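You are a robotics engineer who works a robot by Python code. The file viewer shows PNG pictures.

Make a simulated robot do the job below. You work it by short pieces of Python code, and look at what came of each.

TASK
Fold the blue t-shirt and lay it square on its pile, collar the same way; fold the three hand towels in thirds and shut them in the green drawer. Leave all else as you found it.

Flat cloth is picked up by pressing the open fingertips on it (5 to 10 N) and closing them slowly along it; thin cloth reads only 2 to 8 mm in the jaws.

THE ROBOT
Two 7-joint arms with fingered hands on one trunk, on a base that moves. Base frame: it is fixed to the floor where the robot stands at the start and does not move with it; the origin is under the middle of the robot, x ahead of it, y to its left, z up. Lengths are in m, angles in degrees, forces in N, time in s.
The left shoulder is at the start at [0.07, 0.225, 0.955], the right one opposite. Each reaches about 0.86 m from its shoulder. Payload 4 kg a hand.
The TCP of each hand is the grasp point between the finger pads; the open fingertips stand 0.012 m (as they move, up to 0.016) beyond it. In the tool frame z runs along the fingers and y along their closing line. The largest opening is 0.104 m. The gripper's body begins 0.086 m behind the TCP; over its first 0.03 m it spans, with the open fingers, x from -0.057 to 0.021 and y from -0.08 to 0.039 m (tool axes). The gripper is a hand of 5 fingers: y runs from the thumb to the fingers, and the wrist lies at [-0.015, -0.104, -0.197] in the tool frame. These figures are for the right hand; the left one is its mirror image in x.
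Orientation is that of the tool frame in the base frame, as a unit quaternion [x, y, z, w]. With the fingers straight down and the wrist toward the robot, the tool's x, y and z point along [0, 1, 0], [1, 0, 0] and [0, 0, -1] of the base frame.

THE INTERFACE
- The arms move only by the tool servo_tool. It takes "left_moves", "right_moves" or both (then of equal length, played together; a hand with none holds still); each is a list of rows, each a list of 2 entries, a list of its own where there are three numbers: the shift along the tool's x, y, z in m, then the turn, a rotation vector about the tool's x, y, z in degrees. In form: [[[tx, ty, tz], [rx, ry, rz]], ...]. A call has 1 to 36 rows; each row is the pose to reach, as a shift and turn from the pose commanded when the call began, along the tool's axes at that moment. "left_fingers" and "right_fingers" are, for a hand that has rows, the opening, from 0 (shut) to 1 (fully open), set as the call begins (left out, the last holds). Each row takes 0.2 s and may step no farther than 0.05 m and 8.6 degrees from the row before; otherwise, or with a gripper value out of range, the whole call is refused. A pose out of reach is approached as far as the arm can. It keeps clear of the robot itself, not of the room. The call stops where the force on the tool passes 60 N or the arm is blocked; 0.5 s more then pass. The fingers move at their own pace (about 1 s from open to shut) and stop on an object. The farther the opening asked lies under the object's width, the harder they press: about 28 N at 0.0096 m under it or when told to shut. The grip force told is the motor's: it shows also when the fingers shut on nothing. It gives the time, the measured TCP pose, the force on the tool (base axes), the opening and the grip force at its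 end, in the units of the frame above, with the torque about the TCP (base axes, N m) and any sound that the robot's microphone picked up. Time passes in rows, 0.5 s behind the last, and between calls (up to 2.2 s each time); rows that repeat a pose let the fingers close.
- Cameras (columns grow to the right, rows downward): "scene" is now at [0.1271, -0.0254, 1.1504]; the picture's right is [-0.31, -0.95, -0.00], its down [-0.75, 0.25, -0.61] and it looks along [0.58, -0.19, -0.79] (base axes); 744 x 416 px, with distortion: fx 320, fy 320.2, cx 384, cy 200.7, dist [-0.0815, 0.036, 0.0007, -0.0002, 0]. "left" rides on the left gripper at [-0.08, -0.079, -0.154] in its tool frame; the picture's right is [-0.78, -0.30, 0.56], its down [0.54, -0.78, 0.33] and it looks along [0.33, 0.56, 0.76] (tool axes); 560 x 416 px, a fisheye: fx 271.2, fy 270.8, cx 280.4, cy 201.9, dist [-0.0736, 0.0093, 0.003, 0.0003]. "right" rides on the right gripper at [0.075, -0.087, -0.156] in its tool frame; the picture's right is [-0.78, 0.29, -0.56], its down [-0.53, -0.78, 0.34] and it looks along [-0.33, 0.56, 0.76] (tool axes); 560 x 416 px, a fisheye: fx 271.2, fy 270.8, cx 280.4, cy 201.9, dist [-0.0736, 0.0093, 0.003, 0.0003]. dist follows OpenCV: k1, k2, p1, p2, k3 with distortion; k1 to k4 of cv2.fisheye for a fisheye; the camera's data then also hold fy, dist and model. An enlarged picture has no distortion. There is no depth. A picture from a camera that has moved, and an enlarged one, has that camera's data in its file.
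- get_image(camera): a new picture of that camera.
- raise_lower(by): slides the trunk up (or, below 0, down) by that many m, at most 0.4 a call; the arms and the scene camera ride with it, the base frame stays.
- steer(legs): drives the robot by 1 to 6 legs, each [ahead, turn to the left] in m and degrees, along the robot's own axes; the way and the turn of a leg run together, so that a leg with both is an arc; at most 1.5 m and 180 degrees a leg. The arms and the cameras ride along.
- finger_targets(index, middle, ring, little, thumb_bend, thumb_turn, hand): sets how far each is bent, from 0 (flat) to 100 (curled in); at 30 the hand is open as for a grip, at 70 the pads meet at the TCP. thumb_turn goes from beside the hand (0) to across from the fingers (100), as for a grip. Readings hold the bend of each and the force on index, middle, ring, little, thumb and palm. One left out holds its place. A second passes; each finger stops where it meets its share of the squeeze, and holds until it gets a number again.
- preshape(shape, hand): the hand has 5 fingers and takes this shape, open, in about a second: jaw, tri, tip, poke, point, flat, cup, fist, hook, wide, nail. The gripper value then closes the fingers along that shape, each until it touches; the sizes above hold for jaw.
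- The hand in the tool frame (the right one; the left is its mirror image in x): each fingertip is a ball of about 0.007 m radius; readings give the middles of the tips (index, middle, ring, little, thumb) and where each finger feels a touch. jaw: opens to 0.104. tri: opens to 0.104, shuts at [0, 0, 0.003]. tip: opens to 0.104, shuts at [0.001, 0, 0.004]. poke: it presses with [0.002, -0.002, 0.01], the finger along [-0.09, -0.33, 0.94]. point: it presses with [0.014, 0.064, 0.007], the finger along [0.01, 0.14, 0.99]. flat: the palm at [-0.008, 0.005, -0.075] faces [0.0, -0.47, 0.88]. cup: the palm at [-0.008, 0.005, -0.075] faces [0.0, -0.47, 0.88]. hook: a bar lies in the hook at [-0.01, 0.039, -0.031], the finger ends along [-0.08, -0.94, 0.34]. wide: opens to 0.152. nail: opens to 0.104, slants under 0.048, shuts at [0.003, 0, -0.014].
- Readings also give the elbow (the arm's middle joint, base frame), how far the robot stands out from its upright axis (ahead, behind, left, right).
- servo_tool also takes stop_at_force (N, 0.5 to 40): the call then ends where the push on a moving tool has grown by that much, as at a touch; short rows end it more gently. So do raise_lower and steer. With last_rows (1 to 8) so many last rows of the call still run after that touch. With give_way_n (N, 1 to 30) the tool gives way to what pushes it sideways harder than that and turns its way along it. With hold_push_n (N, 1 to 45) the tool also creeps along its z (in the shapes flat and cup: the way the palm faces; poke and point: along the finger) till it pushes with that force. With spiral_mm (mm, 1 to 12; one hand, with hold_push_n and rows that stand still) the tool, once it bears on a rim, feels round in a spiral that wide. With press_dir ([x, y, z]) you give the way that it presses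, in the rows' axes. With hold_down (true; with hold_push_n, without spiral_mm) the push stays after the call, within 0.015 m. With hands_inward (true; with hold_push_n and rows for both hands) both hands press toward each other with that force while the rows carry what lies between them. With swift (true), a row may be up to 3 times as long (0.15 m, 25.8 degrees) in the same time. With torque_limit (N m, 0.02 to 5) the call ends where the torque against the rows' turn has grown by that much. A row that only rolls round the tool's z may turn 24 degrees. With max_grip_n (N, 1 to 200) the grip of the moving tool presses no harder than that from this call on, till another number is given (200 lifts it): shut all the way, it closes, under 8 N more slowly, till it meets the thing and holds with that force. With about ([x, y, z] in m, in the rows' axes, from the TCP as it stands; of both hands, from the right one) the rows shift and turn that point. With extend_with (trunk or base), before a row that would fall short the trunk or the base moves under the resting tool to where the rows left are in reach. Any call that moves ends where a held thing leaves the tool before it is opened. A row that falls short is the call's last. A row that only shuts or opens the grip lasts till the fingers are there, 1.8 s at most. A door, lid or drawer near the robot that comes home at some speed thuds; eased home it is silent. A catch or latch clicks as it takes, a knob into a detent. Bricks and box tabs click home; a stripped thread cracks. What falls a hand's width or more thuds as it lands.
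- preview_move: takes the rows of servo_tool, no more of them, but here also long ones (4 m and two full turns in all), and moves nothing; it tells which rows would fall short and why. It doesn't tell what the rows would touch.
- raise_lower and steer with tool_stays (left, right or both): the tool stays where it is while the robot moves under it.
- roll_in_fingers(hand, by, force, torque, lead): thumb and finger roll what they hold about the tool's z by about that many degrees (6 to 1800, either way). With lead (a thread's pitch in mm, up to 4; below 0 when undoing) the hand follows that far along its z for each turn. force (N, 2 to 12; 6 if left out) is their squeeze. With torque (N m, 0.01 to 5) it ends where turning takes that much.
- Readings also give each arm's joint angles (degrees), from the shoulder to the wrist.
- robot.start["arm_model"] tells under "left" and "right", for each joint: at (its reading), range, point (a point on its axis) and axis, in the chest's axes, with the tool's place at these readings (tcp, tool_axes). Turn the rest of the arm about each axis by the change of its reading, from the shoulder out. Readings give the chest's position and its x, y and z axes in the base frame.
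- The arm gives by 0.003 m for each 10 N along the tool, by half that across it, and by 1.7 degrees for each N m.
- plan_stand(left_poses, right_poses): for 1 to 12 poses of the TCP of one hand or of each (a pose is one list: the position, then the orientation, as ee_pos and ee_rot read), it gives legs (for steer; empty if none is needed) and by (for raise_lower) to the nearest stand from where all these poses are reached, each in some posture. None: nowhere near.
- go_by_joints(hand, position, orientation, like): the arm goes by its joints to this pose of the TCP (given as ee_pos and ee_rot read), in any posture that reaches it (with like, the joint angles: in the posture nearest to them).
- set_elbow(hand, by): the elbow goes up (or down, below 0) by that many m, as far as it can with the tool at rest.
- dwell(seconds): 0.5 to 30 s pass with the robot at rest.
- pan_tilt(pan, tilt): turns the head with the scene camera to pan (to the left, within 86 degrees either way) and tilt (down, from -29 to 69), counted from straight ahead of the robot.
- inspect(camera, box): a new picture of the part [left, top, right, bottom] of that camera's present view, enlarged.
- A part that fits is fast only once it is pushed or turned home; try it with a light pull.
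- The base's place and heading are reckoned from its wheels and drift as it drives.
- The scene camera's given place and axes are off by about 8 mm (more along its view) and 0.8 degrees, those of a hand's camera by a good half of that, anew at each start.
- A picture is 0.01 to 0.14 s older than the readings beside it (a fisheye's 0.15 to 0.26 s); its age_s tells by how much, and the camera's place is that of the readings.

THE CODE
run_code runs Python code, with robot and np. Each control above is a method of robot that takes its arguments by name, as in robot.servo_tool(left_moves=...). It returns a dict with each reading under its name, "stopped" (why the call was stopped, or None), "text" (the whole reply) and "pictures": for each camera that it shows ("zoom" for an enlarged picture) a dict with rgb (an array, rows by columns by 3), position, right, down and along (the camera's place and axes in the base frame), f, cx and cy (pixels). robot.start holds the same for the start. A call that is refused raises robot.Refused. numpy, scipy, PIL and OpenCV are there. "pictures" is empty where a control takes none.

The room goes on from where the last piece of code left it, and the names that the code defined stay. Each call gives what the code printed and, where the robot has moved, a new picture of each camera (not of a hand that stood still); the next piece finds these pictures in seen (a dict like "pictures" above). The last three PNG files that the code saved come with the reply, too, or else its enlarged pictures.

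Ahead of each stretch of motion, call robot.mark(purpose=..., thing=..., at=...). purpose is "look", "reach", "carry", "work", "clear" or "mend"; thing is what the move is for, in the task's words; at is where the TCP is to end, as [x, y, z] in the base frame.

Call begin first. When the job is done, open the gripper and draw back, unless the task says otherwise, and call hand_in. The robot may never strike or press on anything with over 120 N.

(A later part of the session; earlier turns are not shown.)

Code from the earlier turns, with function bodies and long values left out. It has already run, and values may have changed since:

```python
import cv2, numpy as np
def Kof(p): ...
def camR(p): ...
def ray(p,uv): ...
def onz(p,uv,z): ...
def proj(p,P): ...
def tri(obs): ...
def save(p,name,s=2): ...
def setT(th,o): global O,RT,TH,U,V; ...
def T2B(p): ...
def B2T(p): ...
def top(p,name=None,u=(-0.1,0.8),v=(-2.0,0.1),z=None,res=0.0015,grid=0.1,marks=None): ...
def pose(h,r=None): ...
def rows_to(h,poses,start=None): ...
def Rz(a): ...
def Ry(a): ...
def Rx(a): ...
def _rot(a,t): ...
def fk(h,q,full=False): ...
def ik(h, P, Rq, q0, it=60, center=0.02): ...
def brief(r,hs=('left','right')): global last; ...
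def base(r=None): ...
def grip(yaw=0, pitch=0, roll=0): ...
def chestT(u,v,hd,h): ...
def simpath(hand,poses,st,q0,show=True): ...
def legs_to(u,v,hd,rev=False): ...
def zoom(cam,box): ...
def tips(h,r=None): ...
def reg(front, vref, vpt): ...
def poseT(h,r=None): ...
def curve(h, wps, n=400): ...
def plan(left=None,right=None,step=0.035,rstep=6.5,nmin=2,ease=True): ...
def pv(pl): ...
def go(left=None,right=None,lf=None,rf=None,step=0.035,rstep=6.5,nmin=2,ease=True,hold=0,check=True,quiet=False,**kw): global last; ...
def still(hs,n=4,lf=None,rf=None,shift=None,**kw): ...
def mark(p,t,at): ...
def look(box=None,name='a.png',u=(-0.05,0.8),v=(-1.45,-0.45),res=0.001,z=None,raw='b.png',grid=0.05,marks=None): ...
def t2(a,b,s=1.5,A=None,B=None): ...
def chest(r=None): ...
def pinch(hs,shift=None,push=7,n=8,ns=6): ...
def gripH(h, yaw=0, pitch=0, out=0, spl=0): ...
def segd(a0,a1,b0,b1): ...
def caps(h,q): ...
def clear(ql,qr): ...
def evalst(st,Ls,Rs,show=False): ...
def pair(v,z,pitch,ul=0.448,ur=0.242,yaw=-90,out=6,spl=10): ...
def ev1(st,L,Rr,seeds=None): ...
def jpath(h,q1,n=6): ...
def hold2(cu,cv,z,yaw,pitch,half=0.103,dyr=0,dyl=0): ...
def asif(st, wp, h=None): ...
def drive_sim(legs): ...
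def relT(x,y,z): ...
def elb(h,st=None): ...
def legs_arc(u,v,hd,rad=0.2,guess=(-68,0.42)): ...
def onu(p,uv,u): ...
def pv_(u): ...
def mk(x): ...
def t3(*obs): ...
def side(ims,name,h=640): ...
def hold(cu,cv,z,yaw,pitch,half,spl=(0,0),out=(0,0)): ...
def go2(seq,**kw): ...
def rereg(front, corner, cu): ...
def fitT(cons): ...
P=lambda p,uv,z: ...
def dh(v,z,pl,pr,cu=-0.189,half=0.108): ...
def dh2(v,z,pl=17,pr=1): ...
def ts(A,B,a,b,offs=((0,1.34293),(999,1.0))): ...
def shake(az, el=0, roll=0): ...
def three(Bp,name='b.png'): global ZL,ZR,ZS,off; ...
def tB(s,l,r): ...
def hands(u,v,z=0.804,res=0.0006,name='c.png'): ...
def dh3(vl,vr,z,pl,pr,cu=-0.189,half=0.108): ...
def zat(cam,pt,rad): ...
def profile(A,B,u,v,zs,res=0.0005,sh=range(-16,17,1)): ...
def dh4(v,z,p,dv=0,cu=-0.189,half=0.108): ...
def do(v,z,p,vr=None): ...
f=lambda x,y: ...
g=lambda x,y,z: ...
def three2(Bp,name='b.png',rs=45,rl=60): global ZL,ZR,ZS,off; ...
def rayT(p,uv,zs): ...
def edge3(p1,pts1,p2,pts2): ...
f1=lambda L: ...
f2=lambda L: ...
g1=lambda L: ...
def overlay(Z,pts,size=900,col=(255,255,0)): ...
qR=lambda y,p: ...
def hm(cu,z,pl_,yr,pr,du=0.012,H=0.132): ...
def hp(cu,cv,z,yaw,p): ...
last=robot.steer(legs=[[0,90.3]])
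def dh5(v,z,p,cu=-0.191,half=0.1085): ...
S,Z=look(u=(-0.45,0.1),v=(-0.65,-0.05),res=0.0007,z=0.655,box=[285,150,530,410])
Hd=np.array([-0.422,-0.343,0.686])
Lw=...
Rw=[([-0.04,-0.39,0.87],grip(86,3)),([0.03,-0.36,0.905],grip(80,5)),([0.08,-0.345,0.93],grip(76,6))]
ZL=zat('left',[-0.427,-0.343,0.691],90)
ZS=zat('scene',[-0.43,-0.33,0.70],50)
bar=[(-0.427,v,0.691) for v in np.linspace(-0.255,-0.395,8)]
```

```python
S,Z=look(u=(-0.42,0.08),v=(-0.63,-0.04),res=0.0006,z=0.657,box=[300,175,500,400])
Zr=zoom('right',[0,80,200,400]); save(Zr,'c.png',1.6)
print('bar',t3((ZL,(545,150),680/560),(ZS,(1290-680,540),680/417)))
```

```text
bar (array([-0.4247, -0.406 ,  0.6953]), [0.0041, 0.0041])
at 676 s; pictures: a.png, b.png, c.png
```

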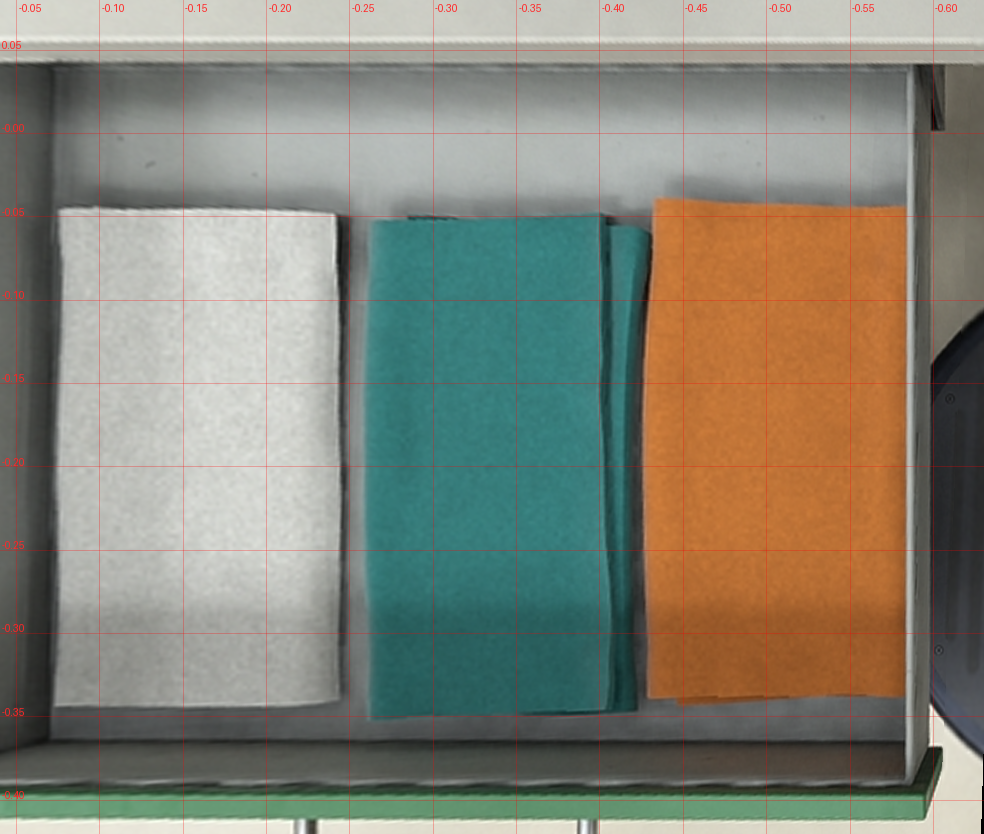

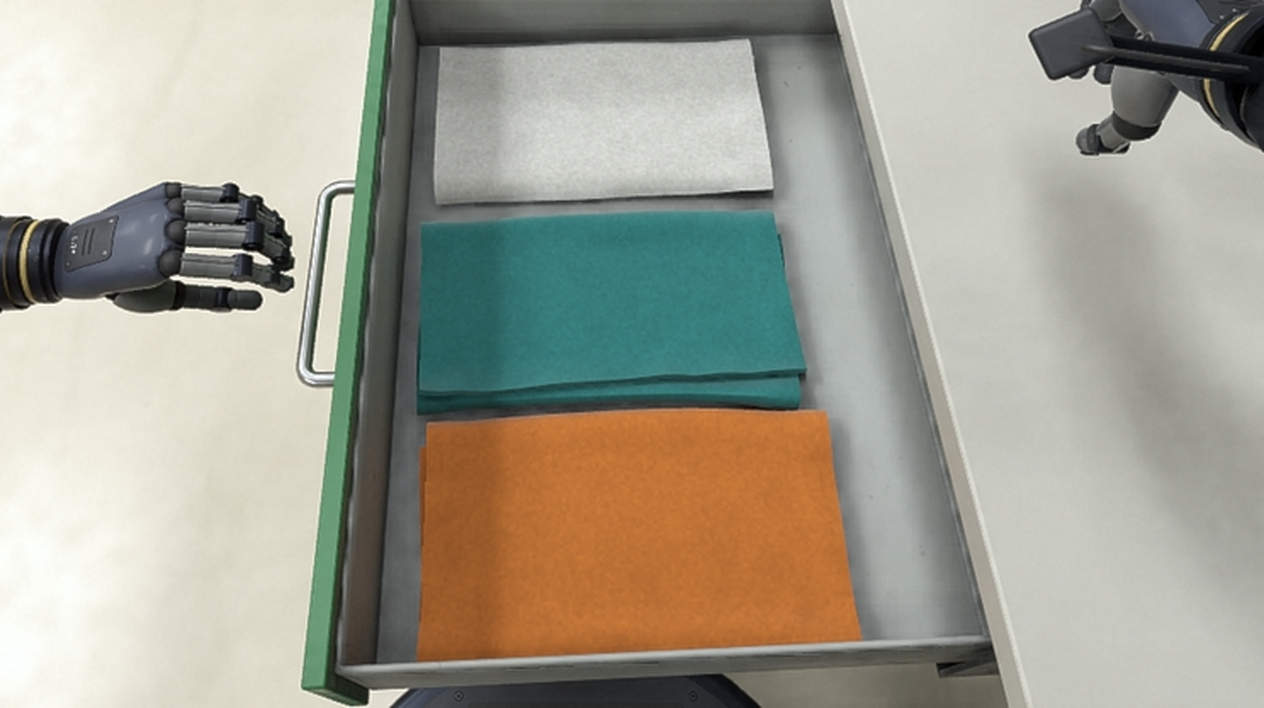

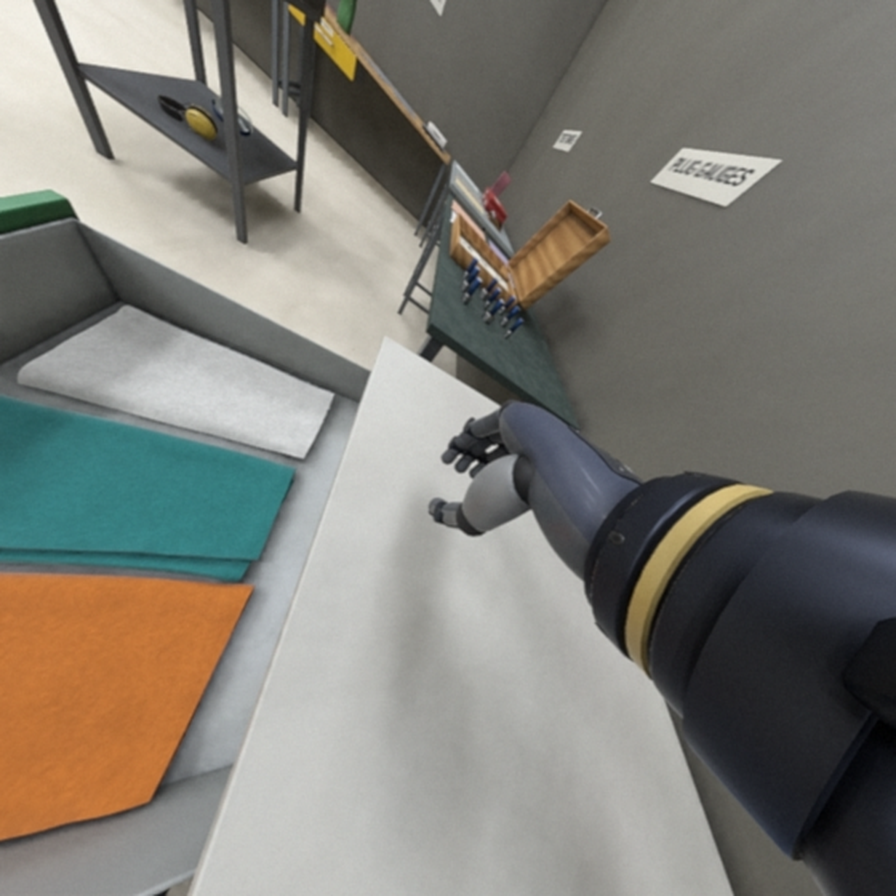

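```python
Hd=np.array([-0.422,-0.343,0.692])
mark('reach','green drawer',Hd)
go(left=[(Hd,grip(1.5,50))],step=0.014,quiet=True)
last=still(('left',),n=4,lf=0,max_grip_n=18)
print(pv(plan(left=[([-0.030,-0.343,0.692],grip(1.5,50))],step=0.022)))
ZL=zat('left',poseT('left')[0],80); ZS=zat('scene',[-0.43,-0.33,0.70],45); side([ZL,ZS],'b.png',600)
```

```text
t=679.8 stopped=None
left T=[-0.4213 -0.3426  0.6913] F=[ 1.7 -5.7  1.6] w=0.0079 g=17.5 ff=[7.2, 5.2, 2.9, 0.0, 14.8, 0.0] q=[25, 31, -43, 36, -39, 89, 50]
  | left joints allow a turn about the tool's z of: [360.0, -300.0]
['every row is in reach']
at 680 s; pictures: scene, left, b.png
```

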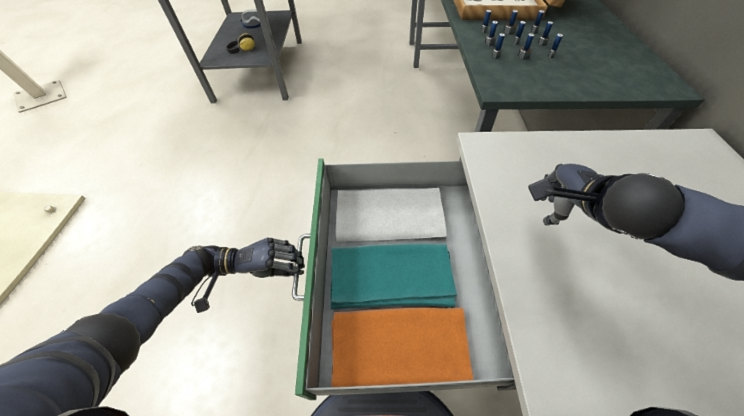

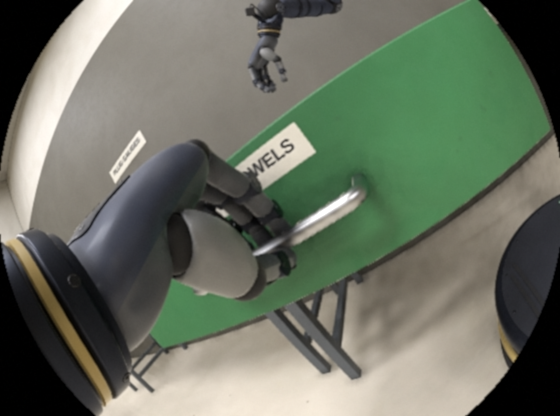

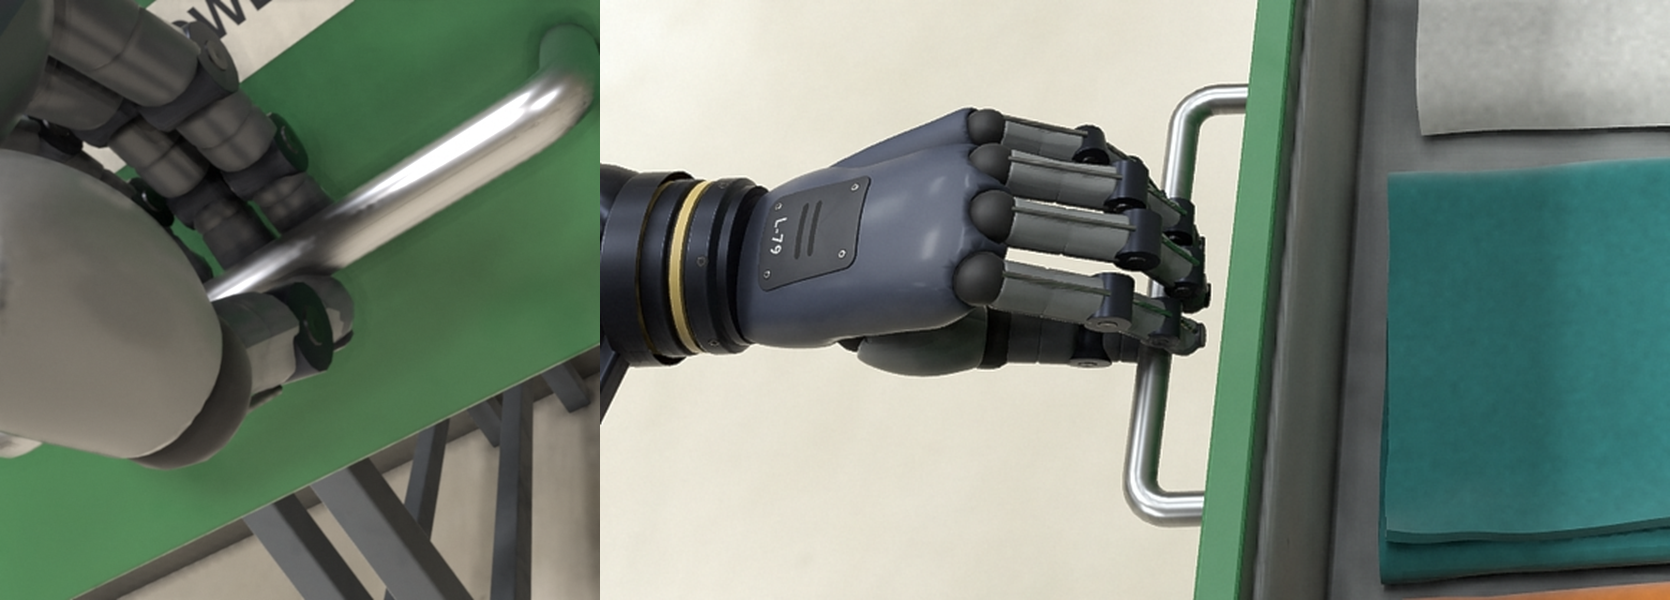

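```python
mark('work','green drawer',[-0.040,-0.343,0.692])
go(left=[([-0.068,-0.343,0.692],grip(1.5,50))],step=0.02,give_way_n=12)
ZS=zat('scene',[-0.05,-0.33,0.75],110); save(ZS,'b.png',1.8)
```

```text
t=684.1 stopped=None
left T=[-0.07  -0.343  0.692] F=[-1.8  1.9 -4.7] w=0.0068 g=18.0 ff=[6.3, 4.2, 1.4, 0.0, 17.4, 0.0] q=[28, -1, -52, 37, -45, 57, 52]
  | left joints allow a turn about the tool's z of: [20.0, -150.0]
at 684 s; pictures: scene, left, b.png
```

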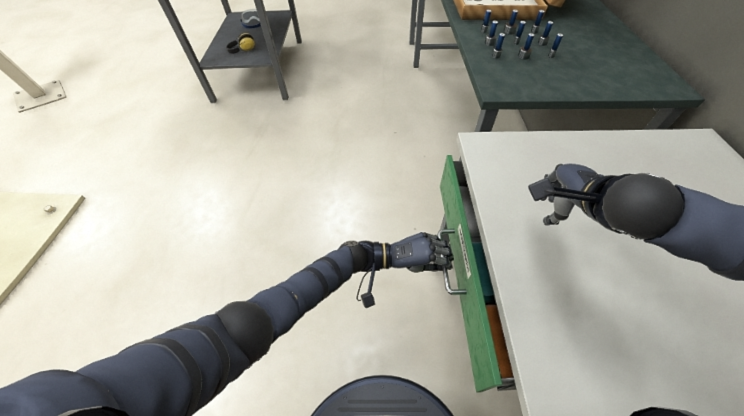

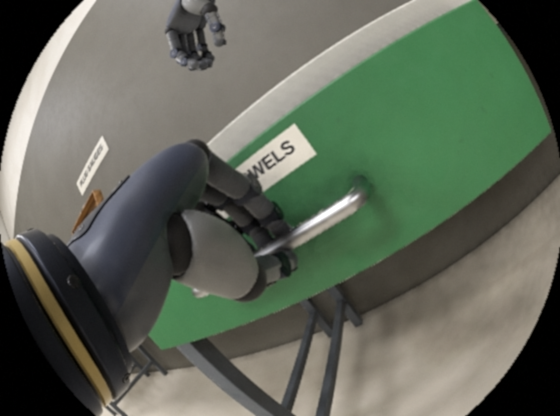

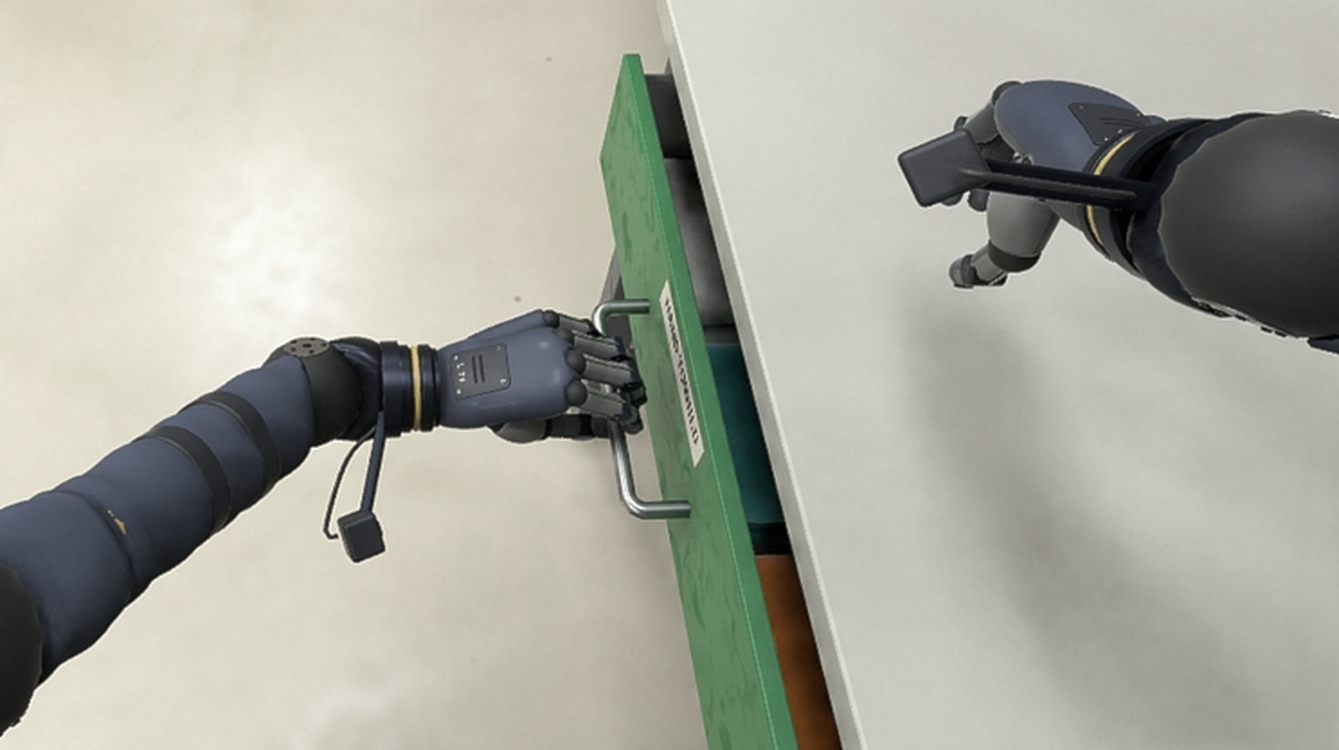

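```python
mark('work','green drawer',[-0.038,-0.343,0.692])
go(left=[([-0.024,-0.343,0.692],grip(1.5,50))],step=0.004,ease=False,stop_at_force=10)
ZS=zat('scene',[-0.05,-0.33,0.75],110); save(ZS,'b.png',1.8)
```

```text
t=687.1 stopped=stopped in row 12 (left hand): the force on the tool changed by as much as was asked; the commanded pose now lies on the row's line, as far along as the tool got
left T=[-0.0335 -0.3435  0.6867] F=[-0.8  3.3 -0.5] w=0.0062 g=18.0 ff=[2.5, 1.5, 1.0, 3.9, 14.8, 0.0] q=[34, -6, -69, 26, -24, 55, 44]
  | left joints allow a turn about the tool's z of: [0.0, -90.0] | heard: thud | stopped in row 12 (left hand): the force on the tool changed by as much as was asked; the commanded pose now lies on the row's line, as far along as the tool got
at 687 s; pictures: scene, left, b.png
```

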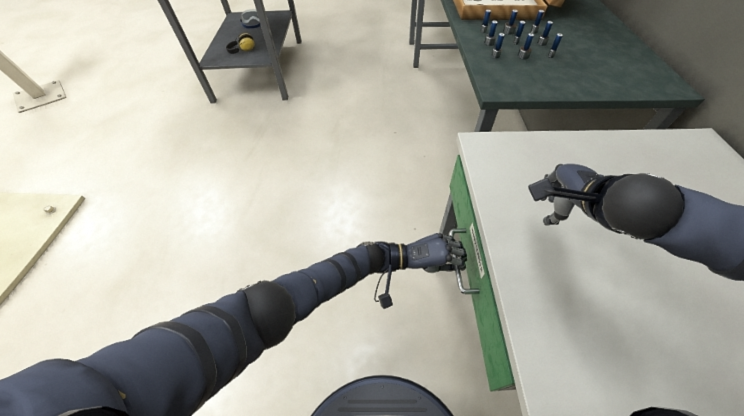

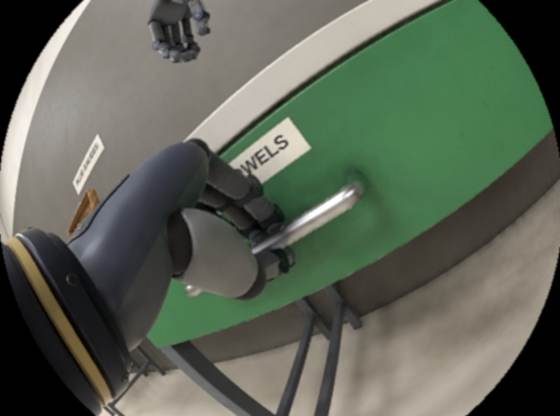

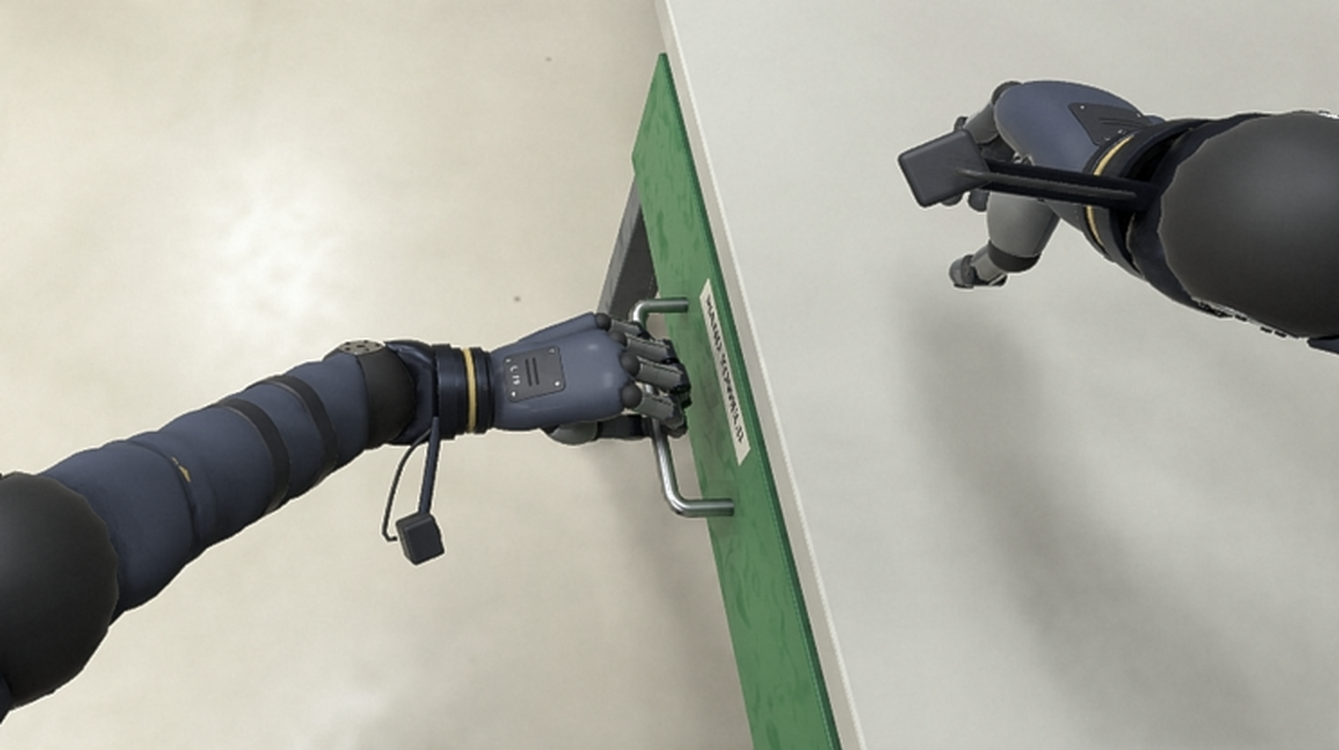

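```python
p0,q0=poseT('left'); zt=np.array([np.sin(np.radians(50)),0,-np.cos(np.radians(50))])
end=np.array([-0.24,-0.33,0.90])
mark('clear','green drawer',end)
go(left=[(p0-0.003*zt,q0)],nmin=2,lf=0.35,quiet=True,max_grip_n=200)
go(left=[(p0-0.05*zt,grip(2,50)),(p0-0.12*zt+[0,0,0.01],grip(12,44)),(end,grip(40,28))],step=0.03)
ZS=zat('scene',[-0.02,-0.33,0.75],110); save(ZS,'b.png',1.8)
S=robot.get_image(camera='scene')['pictures']['scene']
for px in [(662,54),(835,745)]: print(B2T(P(ZS,(px[0]/1.8,px[1]/1.8),0.767)).round(4))
```

```text
t=690.8 stopped=None
left T=[-0.2413 -0.3301  0.8995] F=[1.8 2.2 0.8] w=0.0369 g=0.1 ff=[0.0, 0.1, 0.0, 0.0, 0.0, 0.1] q=[58, 50, -92, 126, 0, -34, 67]
  | left joints allow a turn about the tool's z of: [220.0, -100.0]
[ 0.0358 -0.0477  0.767 ]
[ 0.023  -0.5654  0.767 ]
at 691 s; pictures: scene, left, b.png
```

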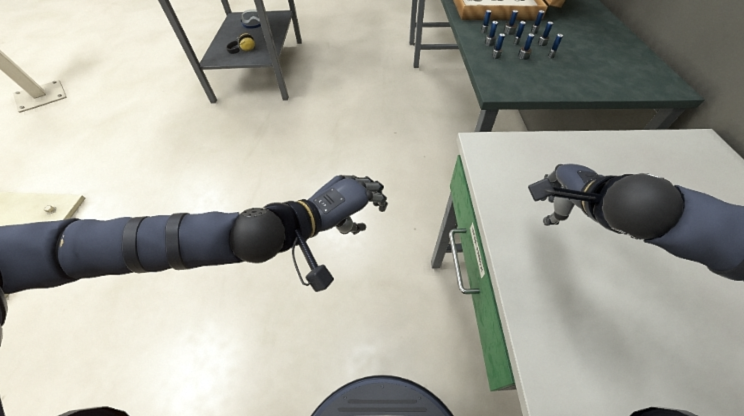

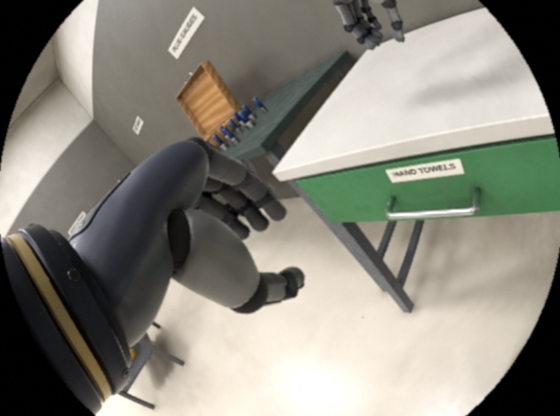

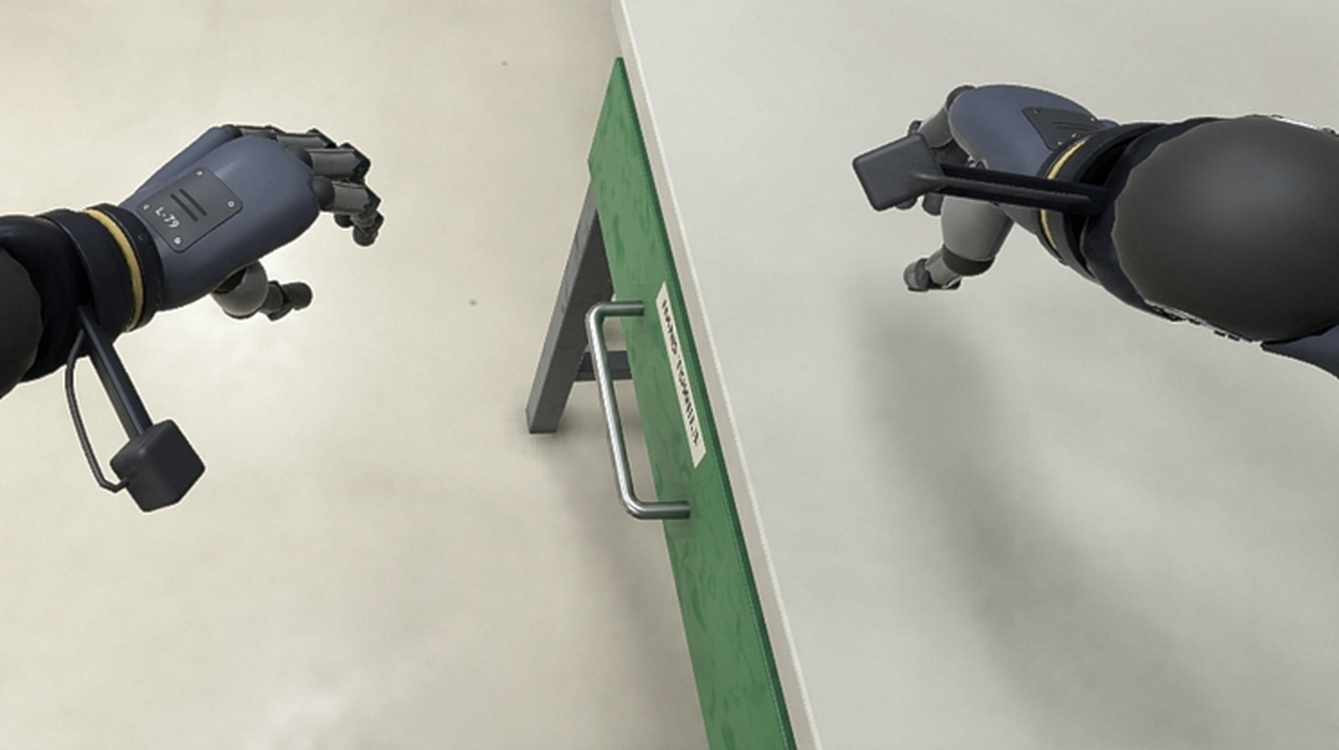

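```python
for px in [(617,59),(790,745)]: print('front',B2T(P(ZS,(px[0]/1.8,px[1]/1.8),0.767)).round(4))
for px in [(626,10),(818,745)]: print('edge',B2T(P(ZS,(px[0]/1.8,px[1]/1.8),0.80)).round(4))
for px in [(594,322),(629,495)]: print('bar',B2T(P(ZS,(px[0]/1.8,px[1]/1.8),0.691)).round(4))
ZL=zoom('left',[260,110,559,260]); save(ZL,'b.png',1.7)
```

```text
front [-0.0026 -0.0517  0.767 ]
front [-0.0014 -0.5644  0.767 ]
edge [ 0.0027 -0.0288  0.8   ]
edge [ 0.0009 -0.5697  0.8   ]
bar [-0.0431 -0.2559  0.691 ]
bar [-0.0419 -0.3938  0.691 ]
at 691 s; pictures: b.png
```

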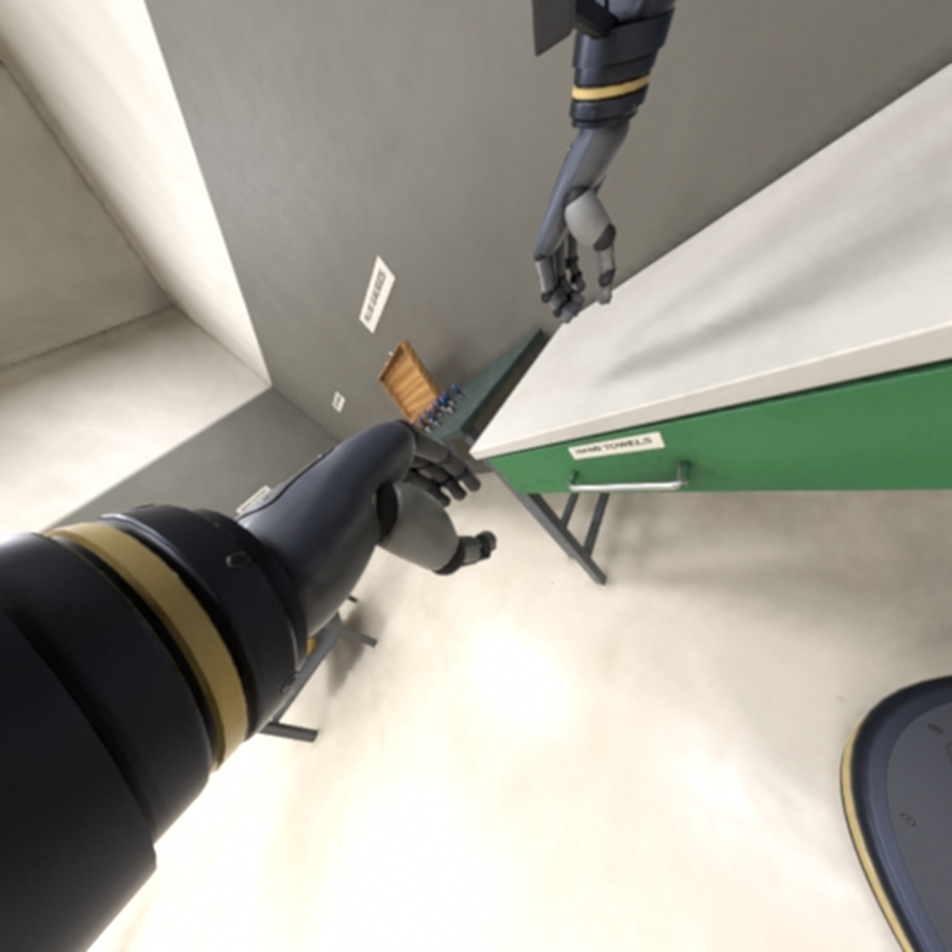

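Request:
hand_in()

```text
Handed in.
```

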